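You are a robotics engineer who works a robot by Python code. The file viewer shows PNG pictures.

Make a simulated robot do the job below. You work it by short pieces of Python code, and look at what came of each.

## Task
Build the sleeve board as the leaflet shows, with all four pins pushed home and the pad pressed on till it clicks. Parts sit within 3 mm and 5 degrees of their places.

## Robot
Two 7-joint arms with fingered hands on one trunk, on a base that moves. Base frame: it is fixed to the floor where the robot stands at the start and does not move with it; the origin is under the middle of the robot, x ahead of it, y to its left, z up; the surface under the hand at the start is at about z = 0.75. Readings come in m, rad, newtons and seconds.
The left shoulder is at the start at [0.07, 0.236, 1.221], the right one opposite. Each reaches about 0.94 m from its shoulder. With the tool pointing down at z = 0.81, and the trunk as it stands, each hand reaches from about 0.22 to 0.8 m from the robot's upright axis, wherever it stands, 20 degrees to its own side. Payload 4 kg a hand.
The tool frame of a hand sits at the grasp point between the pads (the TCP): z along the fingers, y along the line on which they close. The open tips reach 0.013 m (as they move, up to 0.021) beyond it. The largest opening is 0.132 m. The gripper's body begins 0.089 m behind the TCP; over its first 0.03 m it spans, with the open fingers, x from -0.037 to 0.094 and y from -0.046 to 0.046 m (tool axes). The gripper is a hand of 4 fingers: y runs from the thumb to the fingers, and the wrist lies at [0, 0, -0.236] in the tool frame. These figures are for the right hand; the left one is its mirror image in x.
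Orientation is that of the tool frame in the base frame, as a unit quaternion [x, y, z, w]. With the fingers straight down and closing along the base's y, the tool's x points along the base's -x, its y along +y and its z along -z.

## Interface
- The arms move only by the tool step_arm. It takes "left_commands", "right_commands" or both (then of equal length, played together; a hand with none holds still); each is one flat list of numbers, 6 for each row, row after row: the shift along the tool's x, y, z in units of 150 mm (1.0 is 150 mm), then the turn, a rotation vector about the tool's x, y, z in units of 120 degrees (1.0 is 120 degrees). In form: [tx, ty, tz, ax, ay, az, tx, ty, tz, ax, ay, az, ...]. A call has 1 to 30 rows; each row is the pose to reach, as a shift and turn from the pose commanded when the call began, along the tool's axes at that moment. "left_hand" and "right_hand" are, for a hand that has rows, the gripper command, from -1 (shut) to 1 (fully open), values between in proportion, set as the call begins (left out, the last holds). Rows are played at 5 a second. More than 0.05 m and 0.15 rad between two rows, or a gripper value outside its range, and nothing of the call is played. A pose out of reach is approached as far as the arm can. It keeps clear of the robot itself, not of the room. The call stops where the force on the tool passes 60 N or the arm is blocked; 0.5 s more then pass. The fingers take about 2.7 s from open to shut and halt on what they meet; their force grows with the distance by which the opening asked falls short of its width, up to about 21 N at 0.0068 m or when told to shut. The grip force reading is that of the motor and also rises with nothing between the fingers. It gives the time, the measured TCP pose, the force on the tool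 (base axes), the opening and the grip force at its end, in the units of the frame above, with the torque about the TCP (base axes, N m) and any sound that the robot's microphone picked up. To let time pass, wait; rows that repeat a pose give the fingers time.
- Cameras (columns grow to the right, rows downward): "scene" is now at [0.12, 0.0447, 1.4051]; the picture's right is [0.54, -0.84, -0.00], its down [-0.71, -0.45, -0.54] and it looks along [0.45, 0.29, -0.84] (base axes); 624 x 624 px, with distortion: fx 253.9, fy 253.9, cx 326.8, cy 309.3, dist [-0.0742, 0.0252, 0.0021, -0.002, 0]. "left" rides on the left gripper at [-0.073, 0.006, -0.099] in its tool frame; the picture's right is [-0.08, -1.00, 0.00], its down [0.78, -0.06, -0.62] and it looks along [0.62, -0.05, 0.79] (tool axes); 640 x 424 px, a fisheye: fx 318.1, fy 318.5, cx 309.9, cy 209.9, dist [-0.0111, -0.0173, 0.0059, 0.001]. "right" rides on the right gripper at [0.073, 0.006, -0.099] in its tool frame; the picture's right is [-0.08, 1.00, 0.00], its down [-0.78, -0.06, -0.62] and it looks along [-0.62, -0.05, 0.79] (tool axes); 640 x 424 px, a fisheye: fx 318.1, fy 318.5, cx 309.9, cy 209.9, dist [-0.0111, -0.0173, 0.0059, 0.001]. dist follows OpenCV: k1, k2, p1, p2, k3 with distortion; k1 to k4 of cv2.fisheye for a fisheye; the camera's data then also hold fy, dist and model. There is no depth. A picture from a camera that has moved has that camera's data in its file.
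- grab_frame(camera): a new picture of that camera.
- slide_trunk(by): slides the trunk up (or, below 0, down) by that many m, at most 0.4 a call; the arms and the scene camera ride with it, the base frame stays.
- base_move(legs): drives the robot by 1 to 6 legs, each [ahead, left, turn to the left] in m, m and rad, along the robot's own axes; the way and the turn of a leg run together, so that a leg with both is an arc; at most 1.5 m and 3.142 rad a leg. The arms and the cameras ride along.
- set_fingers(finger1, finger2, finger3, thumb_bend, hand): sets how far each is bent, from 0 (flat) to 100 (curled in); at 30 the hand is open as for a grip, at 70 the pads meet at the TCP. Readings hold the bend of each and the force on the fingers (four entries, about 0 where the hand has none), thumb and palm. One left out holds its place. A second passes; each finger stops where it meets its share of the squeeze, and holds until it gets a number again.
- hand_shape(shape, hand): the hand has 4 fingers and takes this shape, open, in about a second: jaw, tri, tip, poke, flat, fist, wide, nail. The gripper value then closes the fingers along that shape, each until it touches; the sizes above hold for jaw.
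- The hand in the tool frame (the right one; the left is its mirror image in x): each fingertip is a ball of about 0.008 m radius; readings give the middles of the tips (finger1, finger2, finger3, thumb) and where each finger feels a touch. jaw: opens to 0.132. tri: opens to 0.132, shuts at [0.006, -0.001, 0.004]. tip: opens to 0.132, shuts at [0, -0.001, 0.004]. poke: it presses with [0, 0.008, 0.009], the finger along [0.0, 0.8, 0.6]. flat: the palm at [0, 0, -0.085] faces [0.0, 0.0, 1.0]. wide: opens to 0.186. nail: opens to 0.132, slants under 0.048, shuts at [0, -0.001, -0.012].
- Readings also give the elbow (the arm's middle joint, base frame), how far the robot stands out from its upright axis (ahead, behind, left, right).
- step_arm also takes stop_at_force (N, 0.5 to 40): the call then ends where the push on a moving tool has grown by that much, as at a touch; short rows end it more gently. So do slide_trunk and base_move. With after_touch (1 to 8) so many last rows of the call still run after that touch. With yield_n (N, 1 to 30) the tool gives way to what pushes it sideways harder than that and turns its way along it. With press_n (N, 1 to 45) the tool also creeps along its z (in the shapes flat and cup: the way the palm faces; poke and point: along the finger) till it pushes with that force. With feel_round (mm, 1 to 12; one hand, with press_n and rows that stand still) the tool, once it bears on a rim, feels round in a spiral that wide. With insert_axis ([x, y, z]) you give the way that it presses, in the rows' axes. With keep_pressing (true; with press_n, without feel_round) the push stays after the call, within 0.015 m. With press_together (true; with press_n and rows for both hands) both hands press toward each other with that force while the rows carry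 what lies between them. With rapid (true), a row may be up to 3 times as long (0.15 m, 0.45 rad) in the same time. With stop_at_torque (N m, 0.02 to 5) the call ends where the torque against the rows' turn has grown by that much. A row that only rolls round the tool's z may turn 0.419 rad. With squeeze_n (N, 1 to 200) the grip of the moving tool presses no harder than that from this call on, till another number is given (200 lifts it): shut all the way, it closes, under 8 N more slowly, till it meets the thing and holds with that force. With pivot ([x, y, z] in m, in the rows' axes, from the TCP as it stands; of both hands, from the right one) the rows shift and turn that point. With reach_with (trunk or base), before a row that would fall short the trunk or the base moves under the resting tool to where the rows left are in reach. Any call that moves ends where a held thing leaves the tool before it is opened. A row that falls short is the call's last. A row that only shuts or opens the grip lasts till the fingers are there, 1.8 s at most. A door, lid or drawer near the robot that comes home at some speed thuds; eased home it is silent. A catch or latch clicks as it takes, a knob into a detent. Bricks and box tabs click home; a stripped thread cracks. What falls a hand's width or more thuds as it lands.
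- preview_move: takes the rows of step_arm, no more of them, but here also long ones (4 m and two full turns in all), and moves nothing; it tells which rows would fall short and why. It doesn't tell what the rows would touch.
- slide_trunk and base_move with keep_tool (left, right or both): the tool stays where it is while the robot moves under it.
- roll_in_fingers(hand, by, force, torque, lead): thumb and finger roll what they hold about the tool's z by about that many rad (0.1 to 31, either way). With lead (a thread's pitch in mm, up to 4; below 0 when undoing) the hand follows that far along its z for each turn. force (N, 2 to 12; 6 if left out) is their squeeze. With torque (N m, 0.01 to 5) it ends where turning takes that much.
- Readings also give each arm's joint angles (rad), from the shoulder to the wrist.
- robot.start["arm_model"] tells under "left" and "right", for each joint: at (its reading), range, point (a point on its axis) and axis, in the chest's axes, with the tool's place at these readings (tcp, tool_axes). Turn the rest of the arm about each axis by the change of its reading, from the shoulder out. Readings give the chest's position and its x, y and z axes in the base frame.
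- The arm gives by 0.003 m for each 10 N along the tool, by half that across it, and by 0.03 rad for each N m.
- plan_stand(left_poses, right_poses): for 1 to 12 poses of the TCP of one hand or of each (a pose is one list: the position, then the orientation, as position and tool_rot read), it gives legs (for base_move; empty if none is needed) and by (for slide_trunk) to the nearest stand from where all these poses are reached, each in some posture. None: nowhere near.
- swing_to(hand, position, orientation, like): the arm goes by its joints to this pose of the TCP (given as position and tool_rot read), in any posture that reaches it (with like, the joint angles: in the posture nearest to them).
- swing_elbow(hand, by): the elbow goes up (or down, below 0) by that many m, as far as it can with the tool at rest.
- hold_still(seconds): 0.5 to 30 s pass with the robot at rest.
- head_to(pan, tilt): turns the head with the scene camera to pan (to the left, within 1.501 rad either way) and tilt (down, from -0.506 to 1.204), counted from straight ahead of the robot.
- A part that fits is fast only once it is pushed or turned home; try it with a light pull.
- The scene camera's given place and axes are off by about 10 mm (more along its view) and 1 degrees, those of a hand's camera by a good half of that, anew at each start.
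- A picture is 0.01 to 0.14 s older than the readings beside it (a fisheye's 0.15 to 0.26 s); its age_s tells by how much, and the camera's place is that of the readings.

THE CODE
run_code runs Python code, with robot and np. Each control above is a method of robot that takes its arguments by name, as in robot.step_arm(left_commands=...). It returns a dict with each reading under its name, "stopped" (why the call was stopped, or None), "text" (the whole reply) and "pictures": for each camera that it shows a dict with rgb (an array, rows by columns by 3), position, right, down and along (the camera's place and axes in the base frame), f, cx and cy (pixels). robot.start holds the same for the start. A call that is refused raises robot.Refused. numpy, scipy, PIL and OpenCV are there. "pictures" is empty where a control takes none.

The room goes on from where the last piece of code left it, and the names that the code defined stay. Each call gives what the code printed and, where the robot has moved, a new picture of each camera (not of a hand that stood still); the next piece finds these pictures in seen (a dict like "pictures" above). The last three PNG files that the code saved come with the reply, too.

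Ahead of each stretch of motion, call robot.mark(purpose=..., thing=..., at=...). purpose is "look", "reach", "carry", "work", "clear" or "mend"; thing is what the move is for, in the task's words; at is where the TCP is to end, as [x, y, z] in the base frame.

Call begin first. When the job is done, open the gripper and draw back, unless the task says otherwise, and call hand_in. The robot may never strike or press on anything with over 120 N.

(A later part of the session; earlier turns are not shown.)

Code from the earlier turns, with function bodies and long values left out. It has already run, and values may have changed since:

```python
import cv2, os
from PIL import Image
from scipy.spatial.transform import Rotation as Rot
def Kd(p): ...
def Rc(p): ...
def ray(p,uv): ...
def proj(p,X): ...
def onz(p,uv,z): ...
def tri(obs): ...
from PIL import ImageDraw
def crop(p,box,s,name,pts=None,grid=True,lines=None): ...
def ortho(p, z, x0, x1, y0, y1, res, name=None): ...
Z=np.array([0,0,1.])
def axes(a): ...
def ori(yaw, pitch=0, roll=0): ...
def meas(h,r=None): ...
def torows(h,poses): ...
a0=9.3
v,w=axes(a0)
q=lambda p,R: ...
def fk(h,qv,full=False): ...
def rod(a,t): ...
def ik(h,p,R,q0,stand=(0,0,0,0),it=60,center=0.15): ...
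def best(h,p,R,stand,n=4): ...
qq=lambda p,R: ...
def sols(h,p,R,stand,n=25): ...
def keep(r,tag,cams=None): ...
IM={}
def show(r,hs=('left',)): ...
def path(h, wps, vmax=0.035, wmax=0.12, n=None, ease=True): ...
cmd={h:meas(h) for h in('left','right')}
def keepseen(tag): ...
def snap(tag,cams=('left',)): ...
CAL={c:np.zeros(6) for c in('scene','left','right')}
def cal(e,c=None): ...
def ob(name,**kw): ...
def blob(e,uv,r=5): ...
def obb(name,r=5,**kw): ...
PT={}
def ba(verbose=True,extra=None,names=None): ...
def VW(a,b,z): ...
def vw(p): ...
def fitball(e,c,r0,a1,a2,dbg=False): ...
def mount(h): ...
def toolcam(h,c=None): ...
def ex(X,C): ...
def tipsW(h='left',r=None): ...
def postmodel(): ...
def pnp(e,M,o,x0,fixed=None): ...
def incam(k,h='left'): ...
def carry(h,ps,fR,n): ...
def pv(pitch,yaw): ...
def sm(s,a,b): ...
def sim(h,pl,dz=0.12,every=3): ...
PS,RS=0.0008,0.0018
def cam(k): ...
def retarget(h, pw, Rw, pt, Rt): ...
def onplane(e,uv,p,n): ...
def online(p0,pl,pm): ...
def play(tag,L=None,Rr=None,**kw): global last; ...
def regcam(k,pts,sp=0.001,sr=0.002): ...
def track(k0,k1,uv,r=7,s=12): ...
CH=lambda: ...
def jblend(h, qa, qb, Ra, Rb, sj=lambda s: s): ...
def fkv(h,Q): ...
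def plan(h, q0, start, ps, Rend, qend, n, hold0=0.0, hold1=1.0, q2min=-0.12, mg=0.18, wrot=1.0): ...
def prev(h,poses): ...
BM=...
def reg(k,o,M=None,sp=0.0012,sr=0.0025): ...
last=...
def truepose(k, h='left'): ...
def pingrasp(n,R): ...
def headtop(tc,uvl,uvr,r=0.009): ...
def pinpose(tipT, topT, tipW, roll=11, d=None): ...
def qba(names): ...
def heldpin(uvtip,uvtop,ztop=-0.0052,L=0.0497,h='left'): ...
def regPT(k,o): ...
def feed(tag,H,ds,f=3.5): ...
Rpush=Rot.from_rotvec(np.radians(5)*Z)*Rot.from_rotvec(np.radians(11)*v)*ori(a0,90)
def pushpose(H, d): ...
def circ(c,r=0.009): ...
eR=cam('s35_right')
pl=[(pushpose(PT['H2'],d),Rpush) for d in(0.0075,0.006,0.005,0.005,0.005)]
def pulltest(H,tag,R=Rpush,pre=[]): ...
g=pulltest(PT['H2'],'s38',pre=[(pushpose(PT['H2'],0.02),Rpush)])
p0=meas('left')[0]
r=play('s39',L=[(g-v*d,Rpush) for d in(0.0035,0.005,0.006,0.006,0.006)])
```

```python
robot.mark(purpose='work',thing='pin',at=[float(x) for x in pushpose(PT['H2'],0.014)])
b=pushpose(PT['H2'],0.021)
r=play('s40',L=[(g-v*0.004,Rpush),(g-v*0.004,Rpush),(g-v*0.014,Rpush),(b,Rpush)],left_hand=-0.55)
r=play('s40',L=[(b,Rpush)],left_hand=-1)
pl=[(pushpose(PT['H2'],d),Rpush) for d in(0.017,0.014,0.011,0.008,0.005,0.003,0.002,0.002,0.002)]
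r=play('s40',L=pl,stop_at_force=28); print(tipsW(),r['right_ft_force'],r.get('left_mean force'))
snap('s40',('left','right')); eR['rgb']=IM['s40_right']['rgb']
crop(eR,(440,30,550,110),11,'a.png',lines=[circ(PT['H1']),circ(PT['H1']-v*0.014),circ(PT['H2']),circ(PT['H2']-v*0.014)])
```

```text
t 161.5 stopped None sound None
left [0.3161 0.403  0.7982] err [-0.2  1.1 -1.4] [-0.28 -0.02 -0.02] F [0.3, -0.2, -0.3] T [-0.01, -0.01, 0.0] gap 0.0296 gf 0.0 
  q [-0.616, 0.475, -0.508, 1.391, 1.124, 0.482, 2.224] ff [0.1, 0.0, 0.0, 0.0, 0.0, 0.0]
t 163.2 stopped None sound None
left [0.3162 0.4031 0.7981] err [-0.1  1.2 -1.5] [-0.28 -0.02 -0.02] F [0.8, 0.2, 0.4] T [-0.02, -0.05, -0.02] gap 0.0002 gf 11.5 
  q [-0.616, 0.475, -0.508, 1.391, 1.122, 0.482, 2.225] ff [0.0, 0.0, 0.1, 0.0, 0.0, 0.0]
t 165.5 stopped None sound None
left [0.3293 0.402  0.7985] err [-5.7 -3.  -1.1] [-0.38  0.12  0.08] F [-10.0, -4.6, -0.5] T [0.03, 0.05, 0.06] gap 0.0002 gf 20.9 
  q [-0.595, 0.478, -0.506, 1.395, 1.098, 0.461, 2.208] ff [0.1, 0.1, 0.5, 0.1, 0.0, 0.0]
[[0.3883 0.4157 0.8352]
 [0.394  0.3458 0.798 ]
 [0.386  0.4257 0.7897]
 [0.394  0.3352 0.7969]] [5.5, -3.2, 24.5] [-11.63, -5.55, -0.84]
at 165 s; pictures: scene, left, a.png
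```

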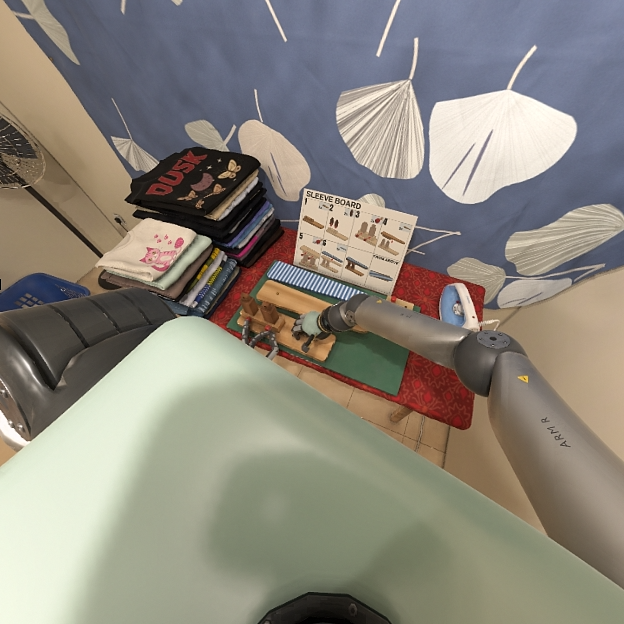

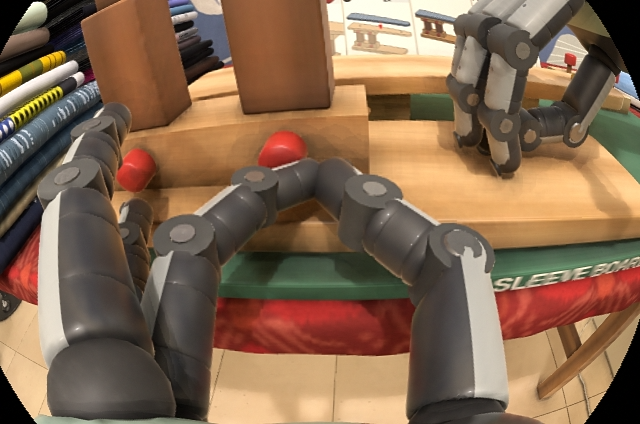

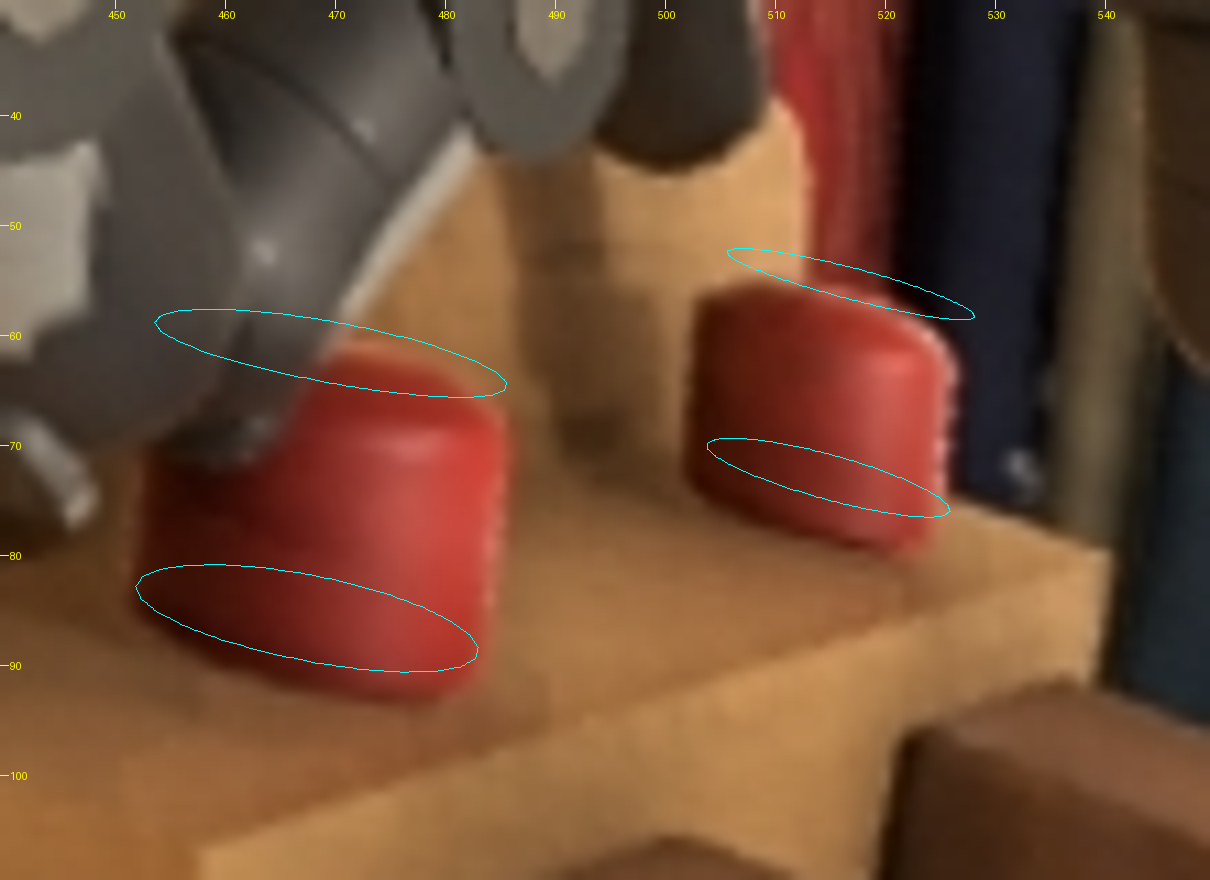

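```python
print(last['trunk travel left (down, up)'],last['chest position'])
for dz in(0.235,0.12):
    q_=last['right_joint angles']
    for nm,p,R in [('obs',VW(0.30,0.23,0.885),ori(a0+6,0,90)),('park',VW(0.40,-0.06,0.90),ori(a0,0,90)),('tip',VW(0.432,0.075,0.924),ori(a0,0,90)),('park70',VW(0.42,-0.06,0.90),ori(a0-25,0,90))]:
        q_,e_,m,el=ik('right',p,R,q_,(0,0,0,dz),center=0.1); print(dz,nm,np.round(q_,2),round(e_,3),round(m,2),np.round(vw(el),2))
for nm,p in[('pick',VW(0.54,0.32,0.804)),('lift',VW(0.54,0.32,0.96)),('hover',VW(0.432,0.32,0.965)),('set',VW(0.432,0.32,0.928)),('pad',VW(0.645,0.28,0.775))]:
    q_,e_,m,el=ik('left',p,ori(a0-90),[0.1,0.1,-0.1,1.6,0,-1.6,0],(0,0,0,0.235),center=0.1); print(nm,np.round(q_,2),round(e_,3),round(m,2),np.round(vw(el),2))
crop(IM['s7_left'],(540,270,640,350),10,'a.png'); crop(IM['s24_left'],(360,50,640,140),5,'b.png'); crop(IM['s19_left'],(340,180,640,290),5,'c.png')
```

```text
[-0.821, 0.119] [-0.0007, 0.0009, 1.3393]
0.235 obs [ 0.52 -0.06 -1.9   0.74  0.15  0.9   0.64] 0.0 0.34 [ 0.2  -0.22  1.15]
0.235 park [ 0.66  0.43 -1.78  0.88  0.16  1.22  0.71] 0.0 0.78 [ 0.21 -0.39  1.19]
0.235 tip [ 0.69  0.22 -1.75  0.87  0.09  1.02  0.71] 0.0 0.62 [ 0.24 -0.32  1.18]
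0.235 park70 [ 0.41  0.56 -1.52  1.15  0.31  0.83  0.68] 0.0 0.96 [ 0.13 -0.42  1.17]
0.12 obs [ 0.71  0.16 -1.89  1.36  0.12  0.54  0.69] 0.0 0.57 [ 0.25 -0.3   1.07]
0.12 park [ 0.84  0.71 -1.81  1.43  0.09  0.96  0.75] 0.0 0.76 [ 0.21 -0.48  1.14]
0.12 tip [ 0.84  0.46 -1.73  1.4   0.03  0.74  0.78] 0.0 0.84 [ 0.25 -0.4   1.12]
0.12 park70 [ 0.56  0.81 -1.6   1.65  0.3   0.57  0.72] 0.0 0.87 [ 0.13 -0.49  1.11]
pick [ 0.15  0.07  0.38  1.28 -0.08 -1.44 -0.15] 0.0 0.47 [0.2  0.25 1.12]
lift [ 0.15  0.07  0.36  1.71  0.05 -1.88 -0.25] 0.0 0.13 [0.2  0.25 1.12]
hover [-0.14  0.01  0.38  2.05  0.17 -1.93 -0.37] 0.0 0.08 [0.09 0.24 1.11]
set [-0.15 -0.02  0.39  1.97  0.15 -1.82 -0.37] 0.0 0.18 [0.09 0.23 1.11]
pad [ 0.58  0.16  0.21  0.56 -0.04 -1.15 -0.07] 0.0 0.52 [0.33 0.25 1.18]
at 165 s; pictures: a.png, b.png, c.png
```

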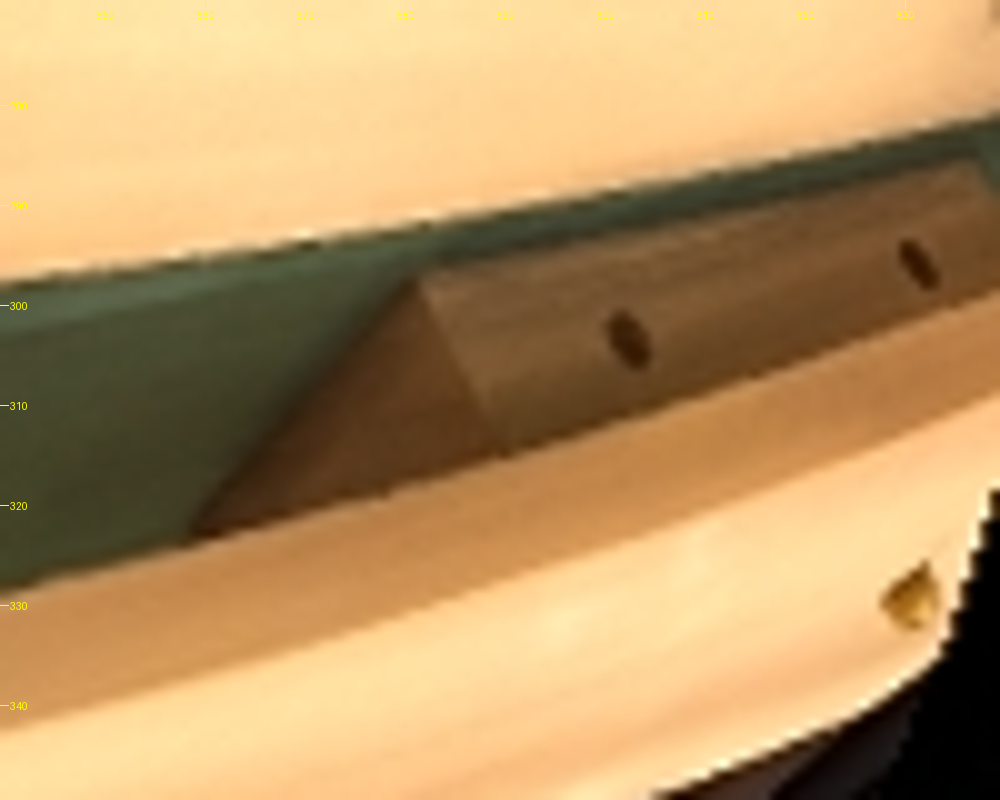

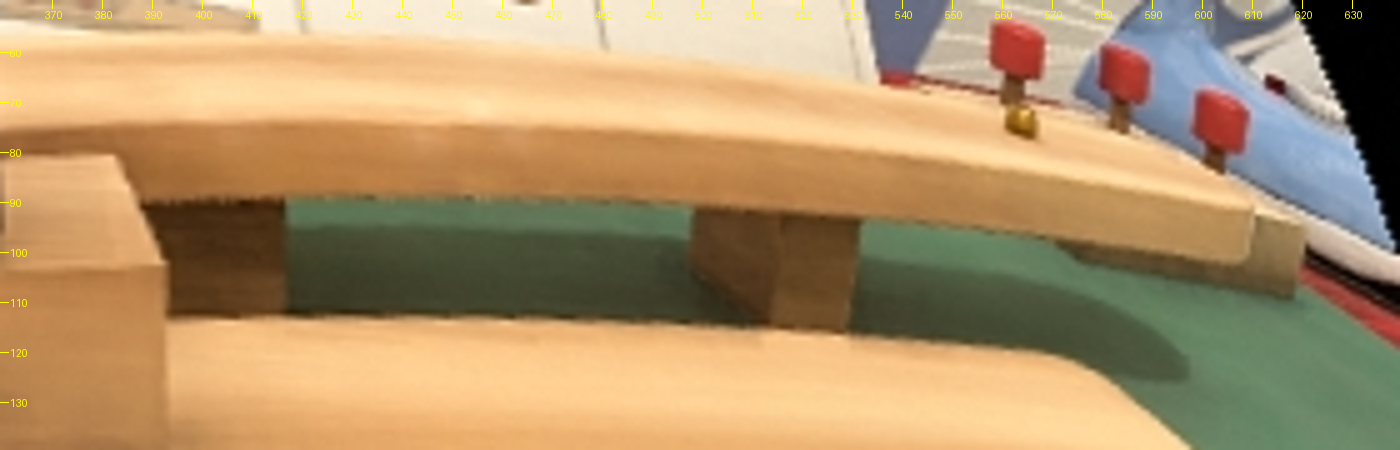

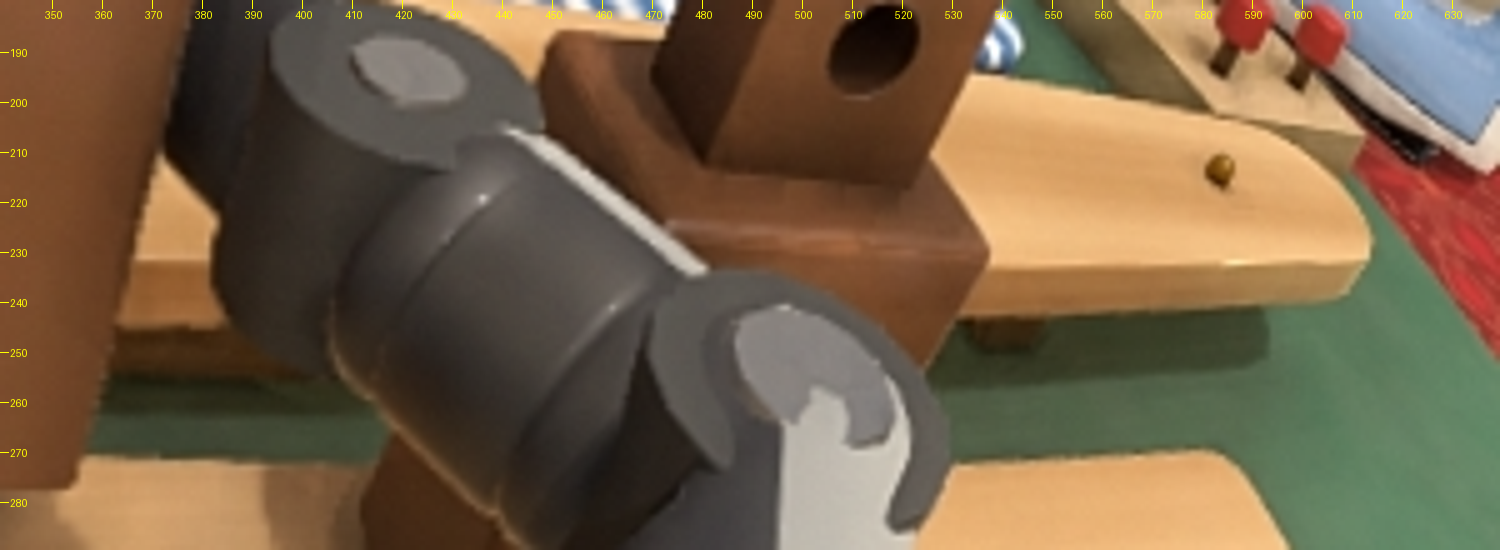

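```python
e=cam('s7_left')
a=vw(onz(e,(581,297.5),0.761)); b=vw(onz(e,(637,285.5),0.761)); print(a,b)
for uv in[(602.3,303.5),(631.2,296)]: print('hole',vw(onplane(e,uv,VW(0.518,0,0),v)))
for uv in[(581,297.5),(590,315)]: print('edge',vw(onplane(e,uv,VW(0.518,0,0),v)))
e=cam('s24_left'); print('s24 edge',vw(onplane(e,(416.6,100),VW(0.518,0,0),v)),vw(onplane(e,(416.6,74),VW(0.5,0,0),v)),vw(onplane(e,(416.6,89.5),VW(0.5,0,0),v)))
def orthoVW(p,z,v0,v1,w0,w1,res,stp=0.02):
    vs=np.arange(v1,v0,-res); ws=np.arange(w1,w0,-res); Wg,Vg=np.meshgrid(ws,vs)
    X=Vg.ravel()[:,None]*v+Wg.ravel()[:,None]*w+z*Z
    uv=proj(p,X).astype(np.float32)
    im=Image.fromarray(cv2.remap(p['rgb'],uv[:,0].reshape(Vg.shape),uv[:,1].reshape(Vg.shape),cv2.INTER_CUBIC)); d=ImageDraw.Draw(im)
    for y in np.arange(np.ceil(w0/stp)*stp,w1,stp):
        u=(w1-y)/res; d.line([(u,0),(u,8)],fill=(255,255,0)); d.text((u-10,9),'%.2f'%y,fill=(255,255,0))
    for x in np.arange(np.ceil(v0/stp)*stp,v1,stp):
        y=(v1-x)/res; d.line([(0,y),(8,y)],fill=(255,255,0)); d.text((10,y-5),'%.2f'%x,fill=(255,255,0))
    return im
W=Image.new('RGB',(1400,1200))
for i,k in enumerate(('s1_right','s0_left','s0_scene')): W.paste(orthoVW(cam(k),0.8075,0.47,0.61,0.02,0.51,0.00035),(0,400*i))
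W.save('a.png')
orthoVW(cam('s1_right'),0.775,0.58,0.72,0.06,0.55,0.00035).save('b.png')
```

```text
[0.5213 0.2886 0.761 ] [0.5218 0.442  0.761 ]
hole [0.518  0.3181 0.7764]
hole [0.518  0.3974 0.7768]
edge [0.518  0.2834 0.7632]
edge [0.518  0.2832 0.7864]
s24 edge [0.518  0.2824 0.7798] [0.5    0.2865 0.807 ] [0.5    0.2866 0.7944]
at 165 s; pictures: a.png, b.png
```

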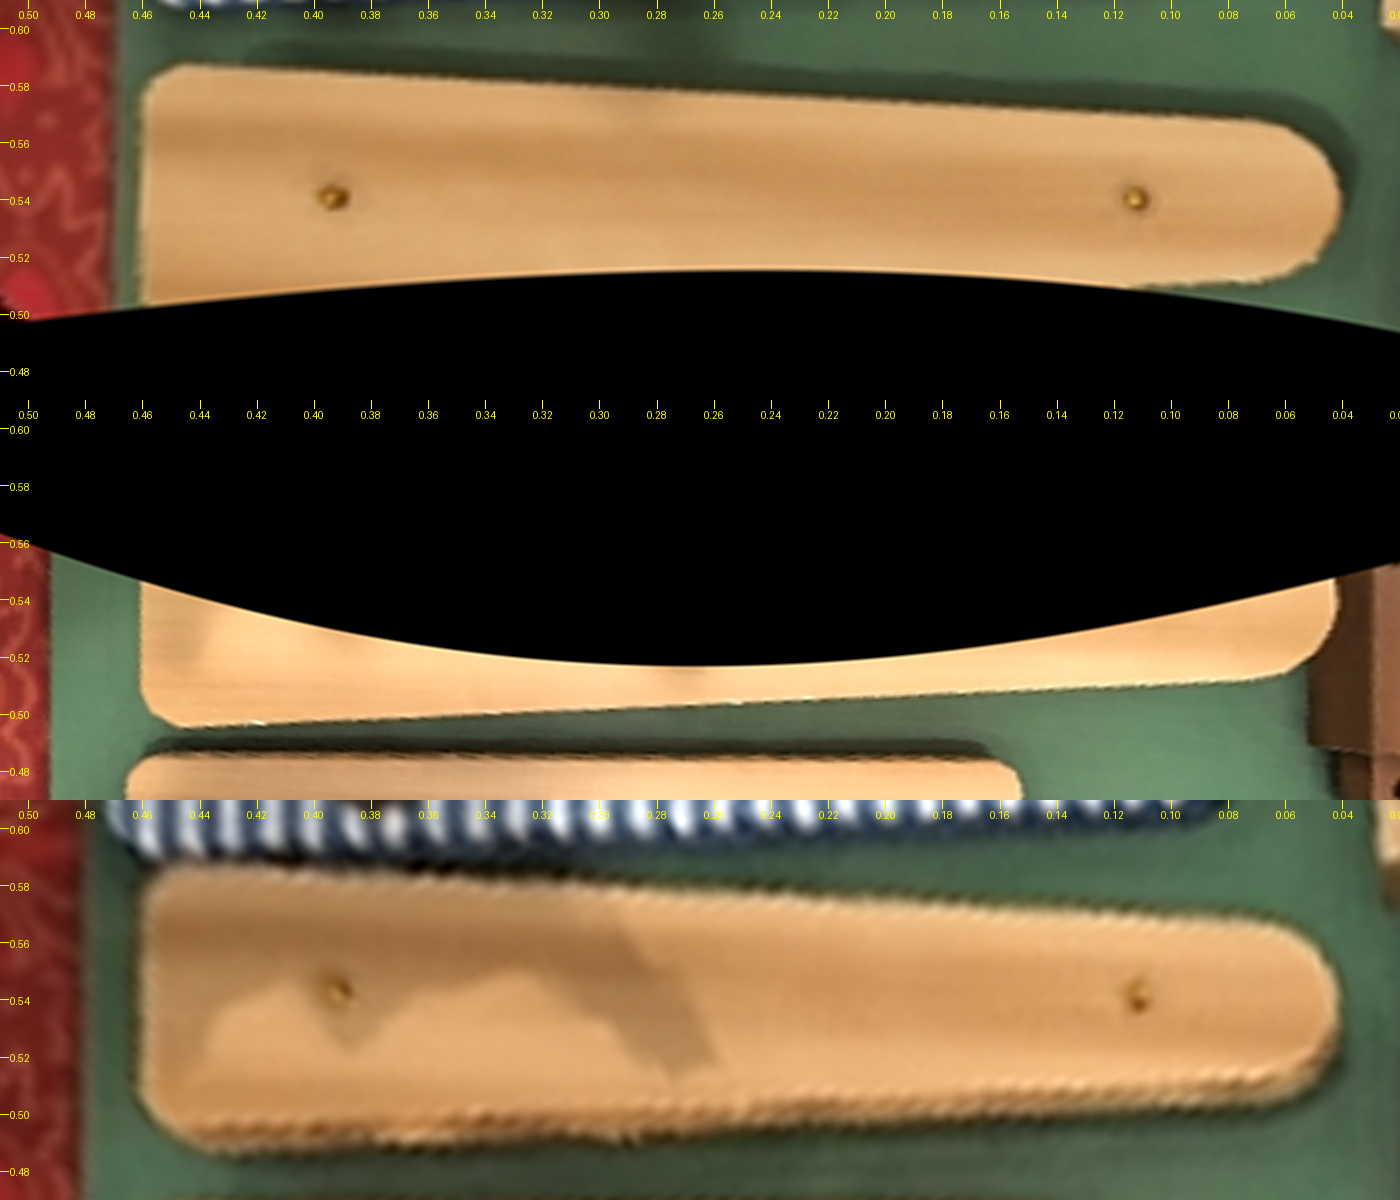

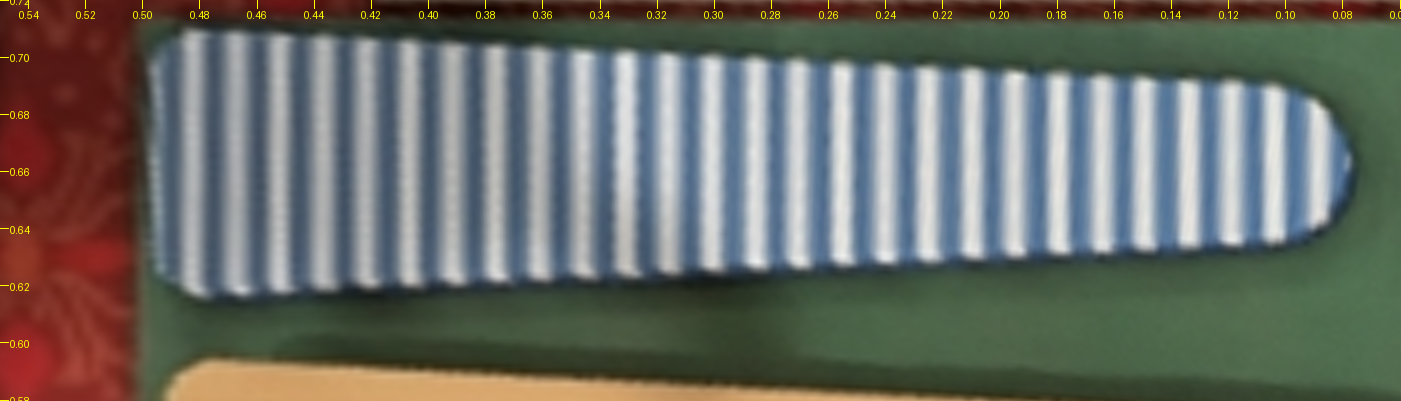

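```python
p,R=cmd['left']; pr,Rr_=cmd['right']
robot.mark(purpose='clear',thing='pin',at=[float(x) for x in p-v*0.04])
plL=[(p-v*d,R) for d in(0.010,0.022,0.034,0.04)]
plR=[(pr+Z*d,Rr_) for d in(0.0,0.004,0.010,0.014)]
r=play('s41',L=plL,Rr=plR); snap('s41',('left','right'))
robot.mark(purpose='reach',thing='top board',at=[float(x) for x in VW(0.541,0.31,0.86)])
last=robot.slide_trunk(by=0.115)
for h in cmd: cmd[h]=(cmd[h][0]+Z*0.115,cmd[h][1])
show(last,('left','right')); print(last['chest position'],last['trunk travel left (down, up)'])
snap('s42',('left','right')); crop(IM['s41_left'],(110,60,450,240),4,'a.png'); crop(IM['s42_left'],(110,100,450,400),4,'b.png')
```

```text
t 166.8 stopped None sound None
left [0.2959 0.3988 0.7988] err [ 0.4  0.3 -0.8] [-0.28 -0.01 -0.18] F [-1.5, 0.8, -0.5] T [0.01, 0.01, -0.02] gap 0.0002 gf 21.0 
  q [-0.651, 0.468, -0.518, 1.391, 1.161, 0.506, 2.239] ff [0.0, 0.1, 0.0, 0.0, 0.1, 0.0]
right [0.3914 0.3201 0.7953] err [  0.4   1.5 -12.4] [ 0.25  0.2  -0.34] F [-1.0, -1.5, 0.6] T [-0.04, -0.01, 0.02] gap 0.0002 gf 8.9 
  q [1.114, -0.309, -2.007, 0.981, -0.529, 0.047, 1.133] ff [0.1, 0.0, 0.0, 0.0, 0.0, 0.0]
t 168.7 stopped None sound None
left [0.2955 0.3994 0.9124] err [-0.   0.9 -2.2] [-0.28 -0.01 -0.18] F [0.0, -0.4, 0.5] T [0.03, 0.04, -0.03] gap 0.0002 gf 21.3 
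  q [-0.648, 0.466, -0.52, 1.384, 1.162, 0.506, 2.243] ff [0.1, 0.1, 0.0, 0.0, 0.0, 0.0]
right [0.3909 0.3184 0.9094] err [ -0.1  -0.2 -13.3] [ 0.25  0.2  -0.34] F [-0.4, 0.7, -0.2] T [0.0, 0.0, 0.01] gap 0.0002 gf 21.3 
  q [1.114, -0.311, -2.019, 0.981, -0.518, 0.051, 1.141] ff [0.0, 0.0, 0.1, 0.1, 0.0, 0.1]
[0.0013, 0.0016, 1.4568] [-0.936, 0.004]
at 169 s; pictures: scene, right, left, a.png, b.png
```

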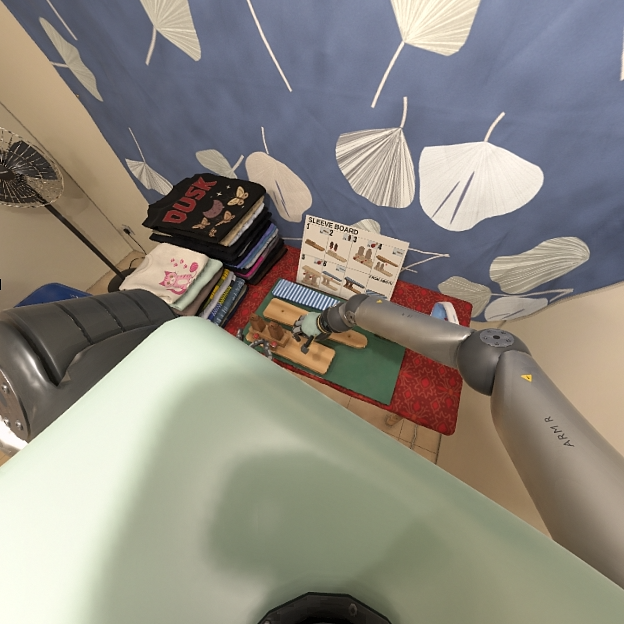

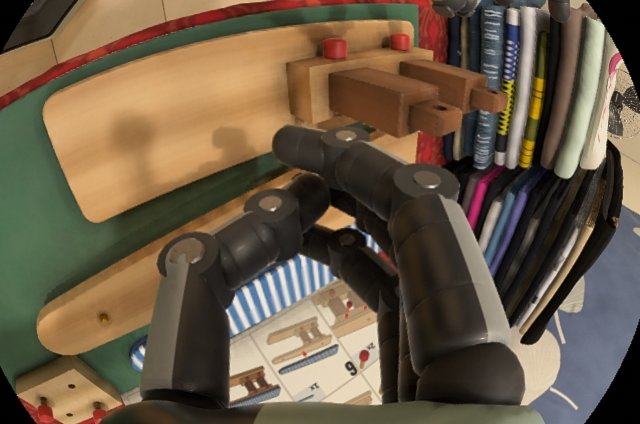

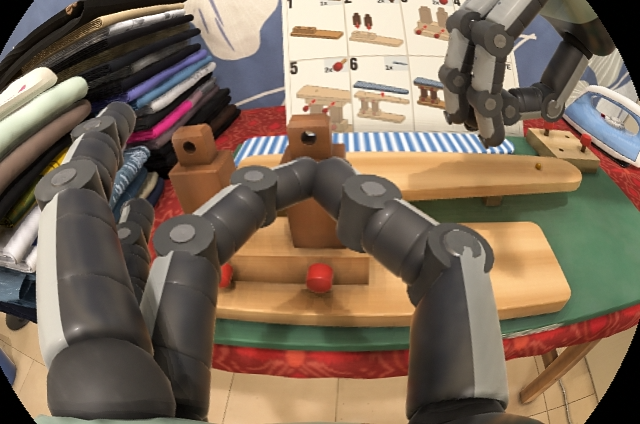

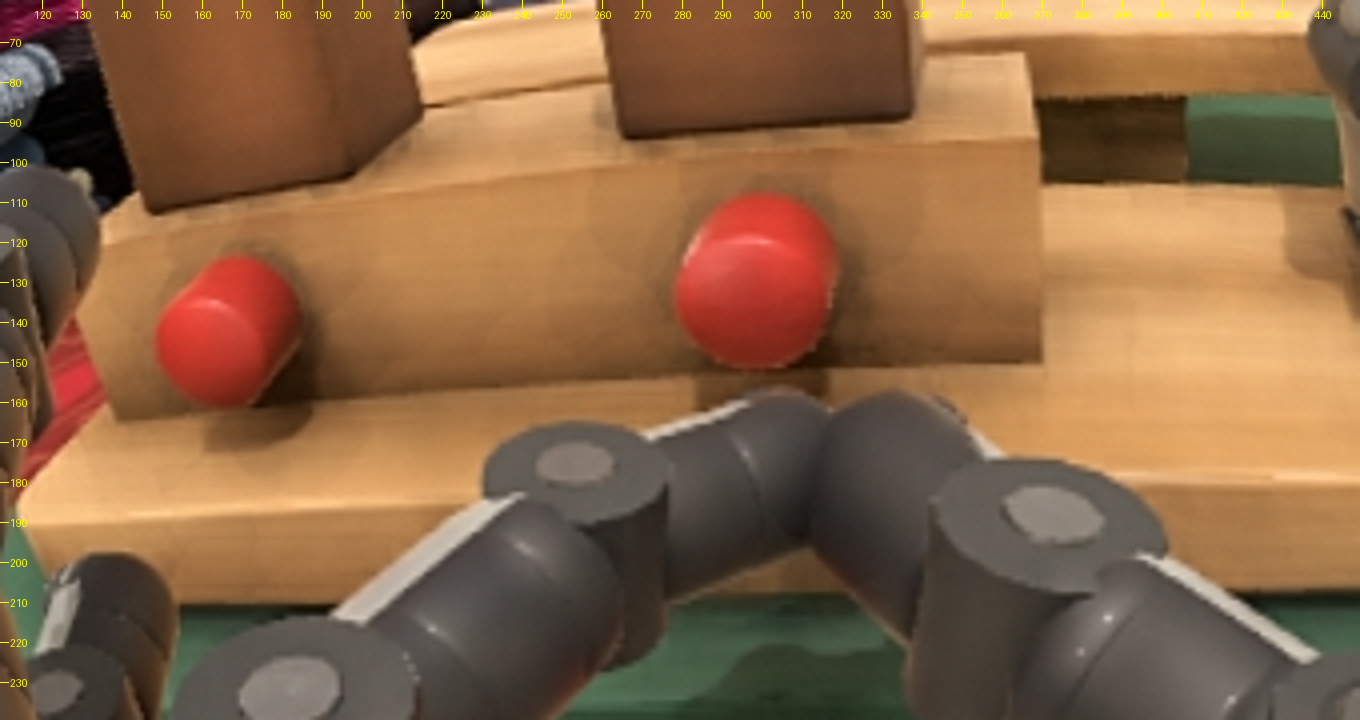

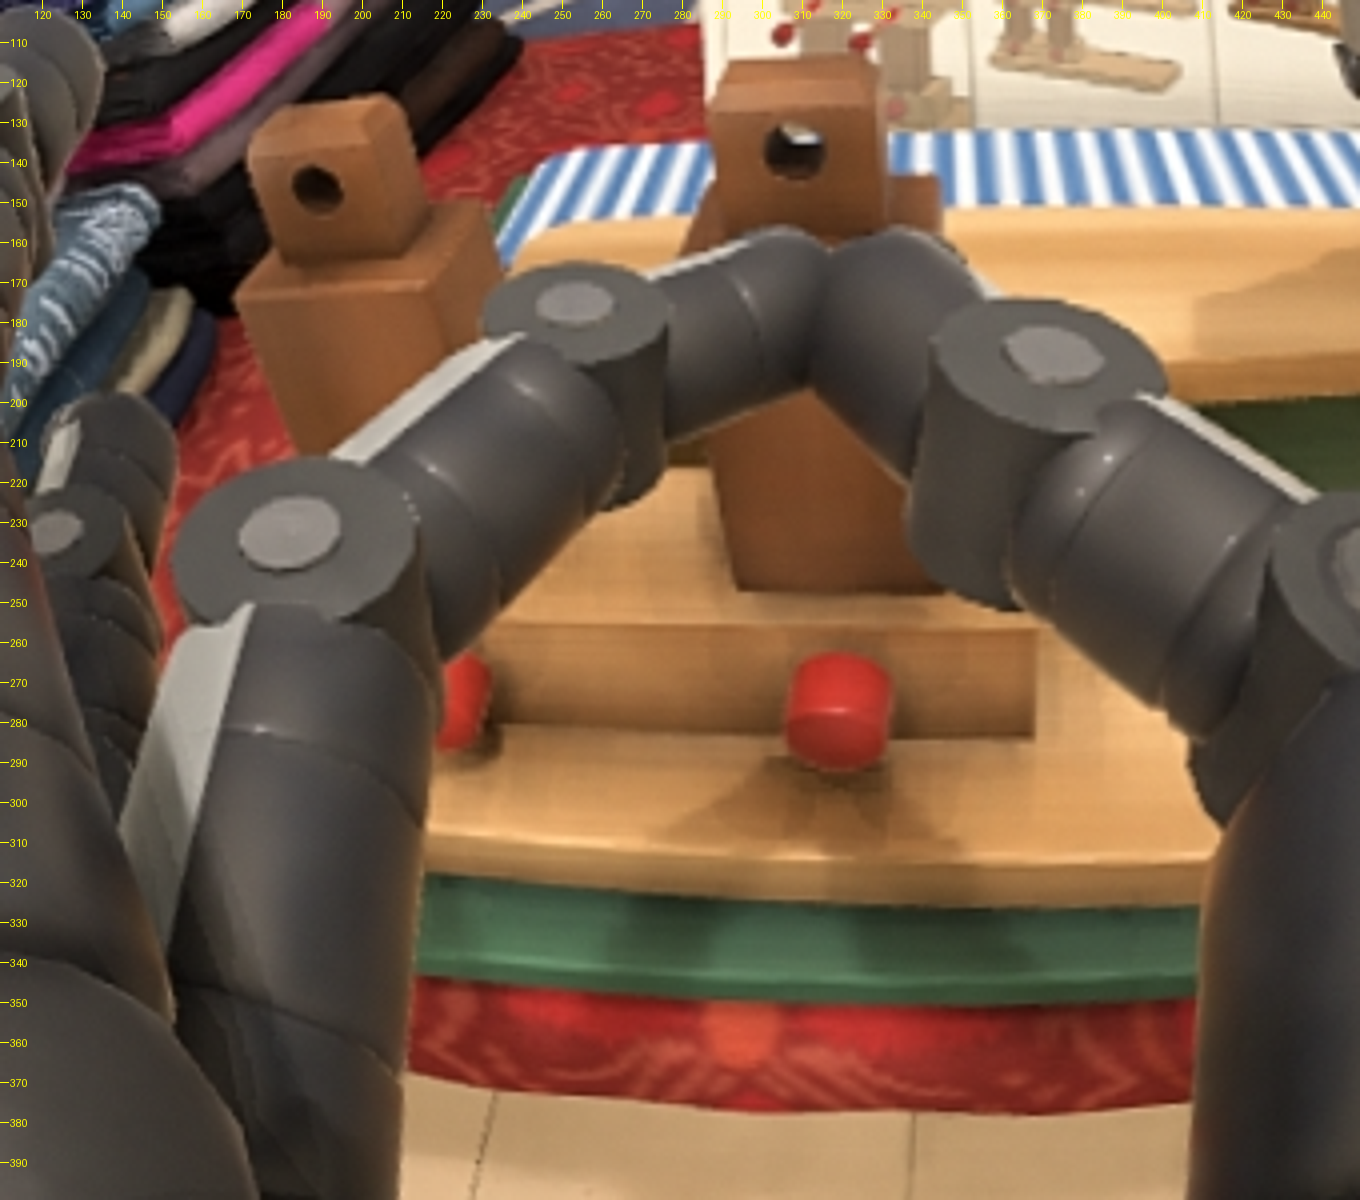

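```python
import inspect
for k in PT: print(k,np.round(vw(PT[k]),4))
print(BM)
print(CAL, PS, RS)
snap('s43',['scene','left','right'])
for c in ['scene','left','right']:
    Image.fromarray(IM['s43_'+c]['rgb']).resize((1248,1248) if c=='scene' else (1280,848),Image.LANCZOS).save(f'/tmp/{c}.png')
```

```text
m1 [0.433  0.4332 0.8143]
m2 [0.4326 0.3534 0.815 ]
bBL [0.4548 0.4675 0.8153]
bFL [0.411 0.469 0.814]
bFR [0.4105 0.3186 0.8139]
bBR [0.4542 0.3183 0.814 ]
Afar [ 0.5681 -0.0051  0.7831]
Anear [ 0.4703 -0.0048  0.7835]
Bfar [ 0.519  -0.057   0.7834]
Bnear [ 0.4212 -0.0565  0.7834]
stud2 [0.5399 0.1123 0.8102]
hNL [0.6053 0.0277 0.7853]
hNR [ 0.6051 -0.0723  0.7851]
hFR [ 0.7049 -0.073   0.7855]
hFL [0.7039 0.0281 0.7858]
matFR [ 0.7173 -0.1009  0.7631]
matNR [ 0.3717 -0.1024  0.7602]
A_FR [ 0.5535 -0.0244  0.7911]
A_FL [0.5534 0.0146 0.7905]
A_NR [ 0.4851 -0.0247  0.7908]
A_NL [0.4843 0.0142 0.791 ]
B_FR [ 0.5049 -0.0768  0.7907]
B_FL [ 0.5053 -0.0369  0.7898]
B_NR [ 0.4362 -0.0761  0.7903]
B_NL [ 0.4358 -0.0371  0.7902]
pNR [ 0.6301 -0.0472  0.812 ]
pNL [0.6304 0.0028 0.8122]
pFR [ 0.6799 -0.0475  0.812 ]
pFL [0.6805 0.0026 0.8115]
stud1 [0.5412 0.3909 0.8101]
m2BL [0.4398 0.3664 0.814 ]
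m2BR [0.4396 0.341  0.8145]
m2FR [0.4253 0.3409 0.8139]
m2FL [0.4251 0.3666 0.8146]
bFRb [0.4108 0.3186 0.7818]
H2 [0.4106 0.3538 0.8008]
holeNL [0.6303 0.0027 0.7861]
H1 [0.4107 0.4341 0.8008]
bFLb [0.411  0.4691 0.7829]
{'m1FL': (0.4248, 0.4469, 0.815), 'm1FR': (0.4248, 0.4213, 0.815), 'H1': (0.4101, 0.4341, 0.8017), 'H2': (0.4101, 0.3541, 0.8017), 'bFL': (0.4101, 0.4691, 0.815), 'bFLb': (0.4101, 0.4691, 0.7835), 'bBL': (0.4541, 0.4691, 0.815), 'bFR': (0.4101, 0.3191, 0.815), 'bFRb': (0.4101, 0.3191, 0.7835), 'bBR': (0.4541, 0.3191, 0.815)}
{'scene': array([ 0.0015,  0.    , -0.0155,  0.0005,  0.0031,  0.008 ]), 'left': array([-0.0005,  0.0063,  0.007 ,  0.0014, -0.0046,  0.0029]), 'right': array([ 0.0026,  0.0026, -0.0051, -0.0011, -0.0044, -0.0012])} 0.0008 0.0018
at 171 s; pictures: scene.png, left.png, right.png
```

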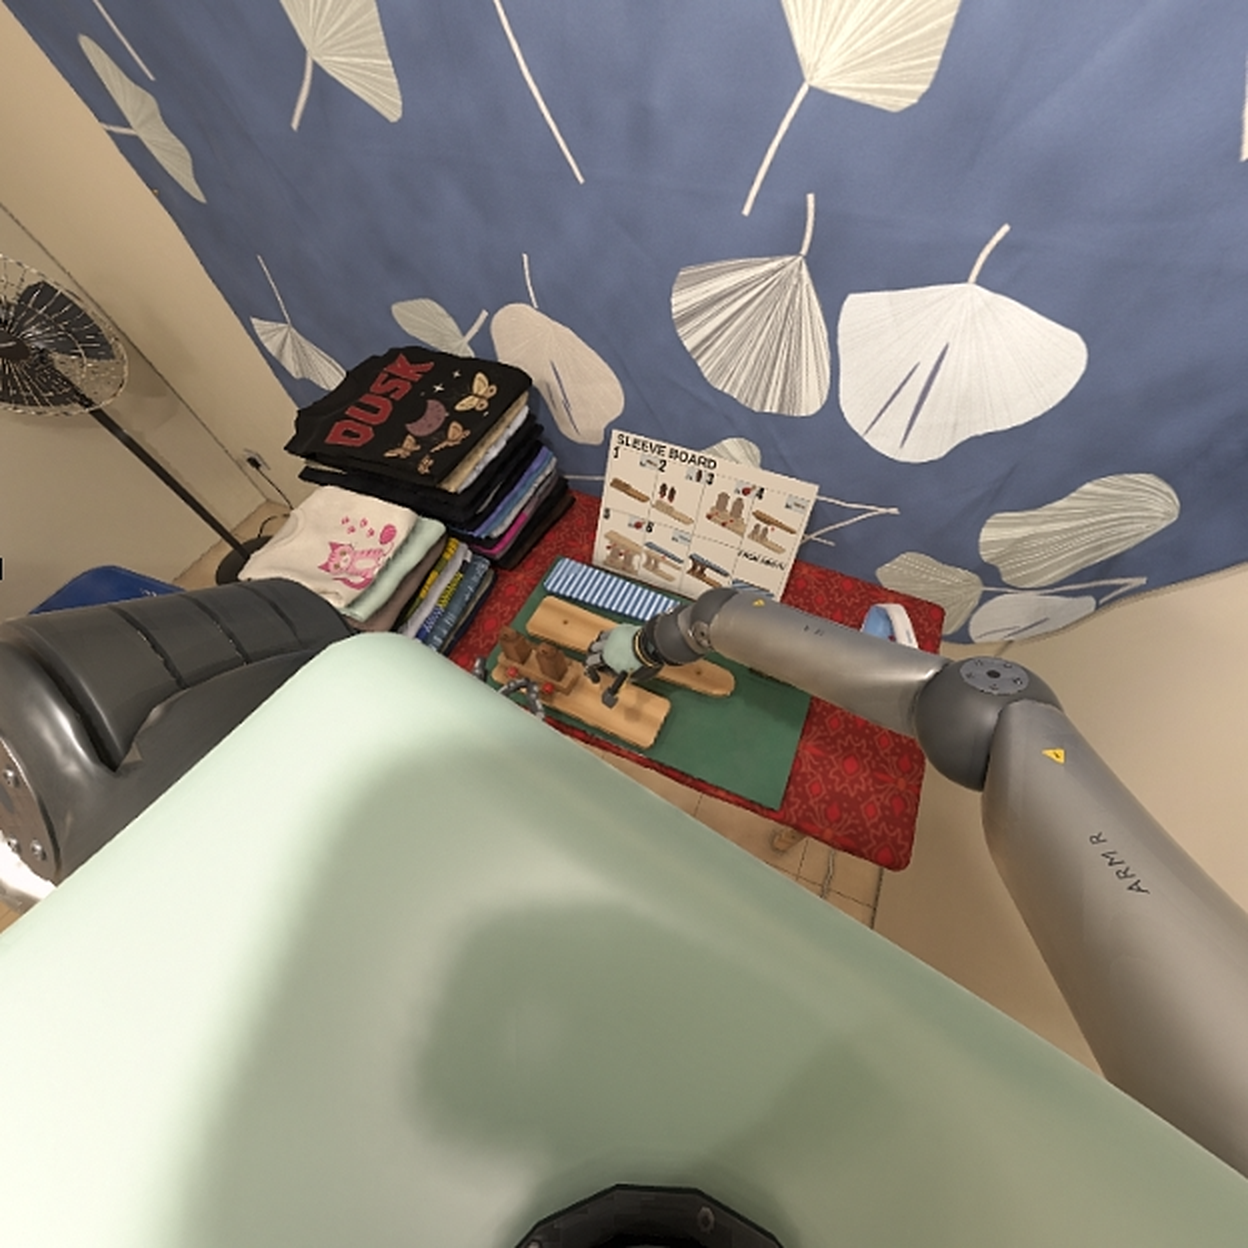

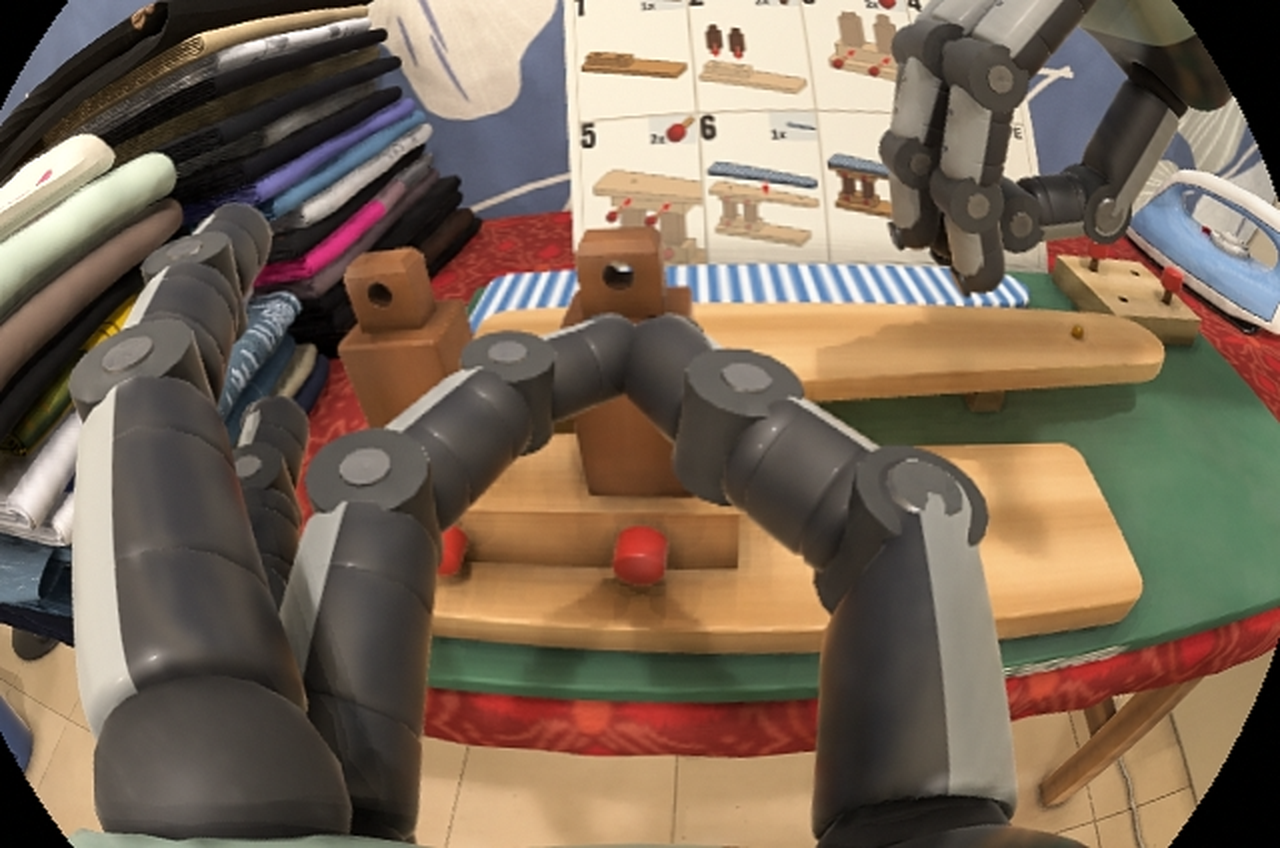

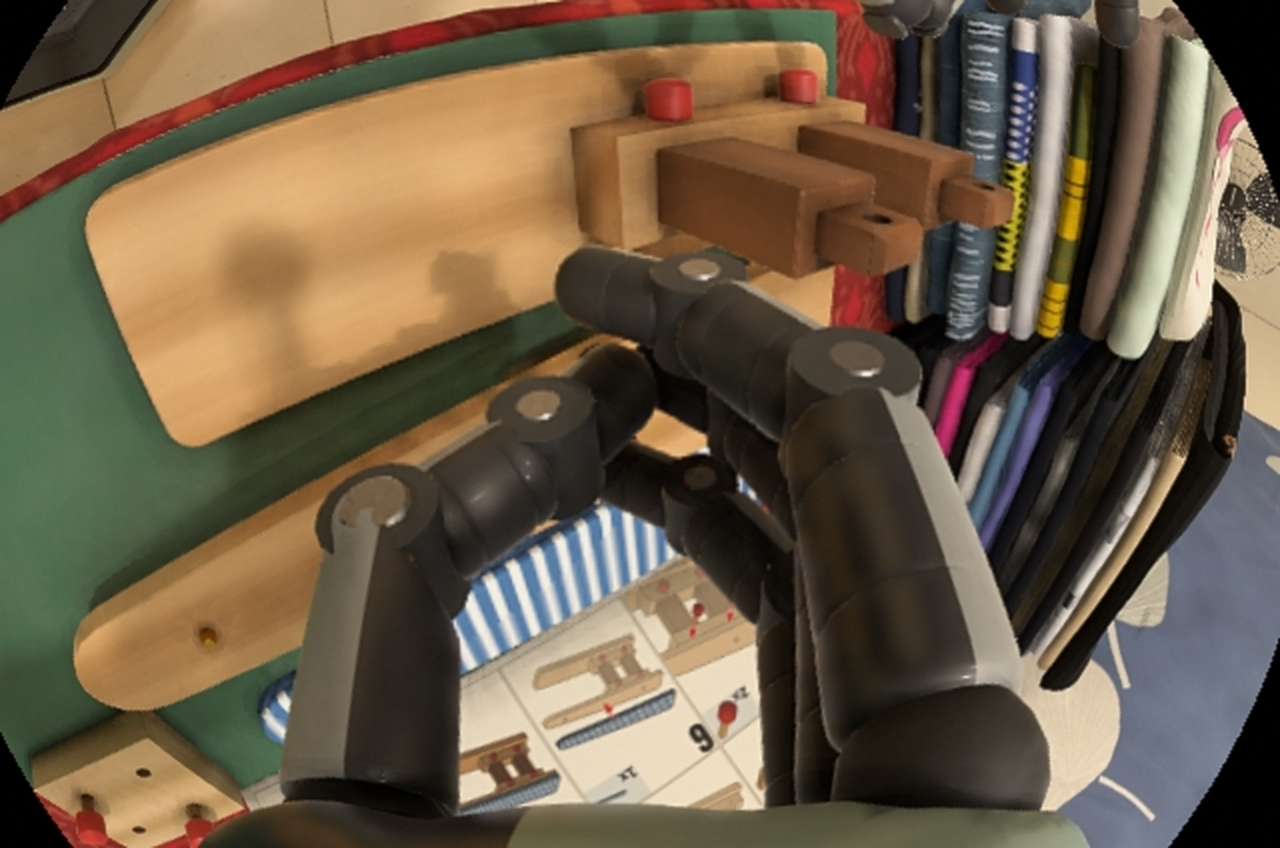

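```python
def blockwire(dv=0,dw=0,yaw=0):
    c=VW(0.4325,0.3938,0); Rz=Rot.from_euler('z',yaw)
    T=lambda a,b,z: c+Rz.apply(VW(a,b,z))+VW(dv,dw,0)
    def box(a,b,z0,z1,bw=0):
        L=[[T(s*a,bw+t*b,z) for s,t in[(-1,-1),(-1,1),(1,1),(1,-1),(-1,-1)]] for z in(z0,z1)]
        return L+[[T(s*a,bw+t*b,z0),T(s*a,bw+t*b,z1)] for s in(-1,1) for t in(-1,1)]
    L=box(0.022,0.075,0.782,0.814)
    for bw in(-0.04,0.04): L+=box(0.0145,0.02,0.814,0.884,bw)+box(0.007,0.0122,0.884,0.910,bw)
    return L
crop(cam('s43_right'),(270,20,520,150),5,'/tmp/a.png')
crop(cam('s43_left'),(160,100,390,300),5,'/tmp/b.png')
crop(cam('s43_right'),(270,20,520,150),5,'/tmp/c.png',lines=blockwire())
```

```text
at 171 s; pictures: a.png, b.png, c.png
```

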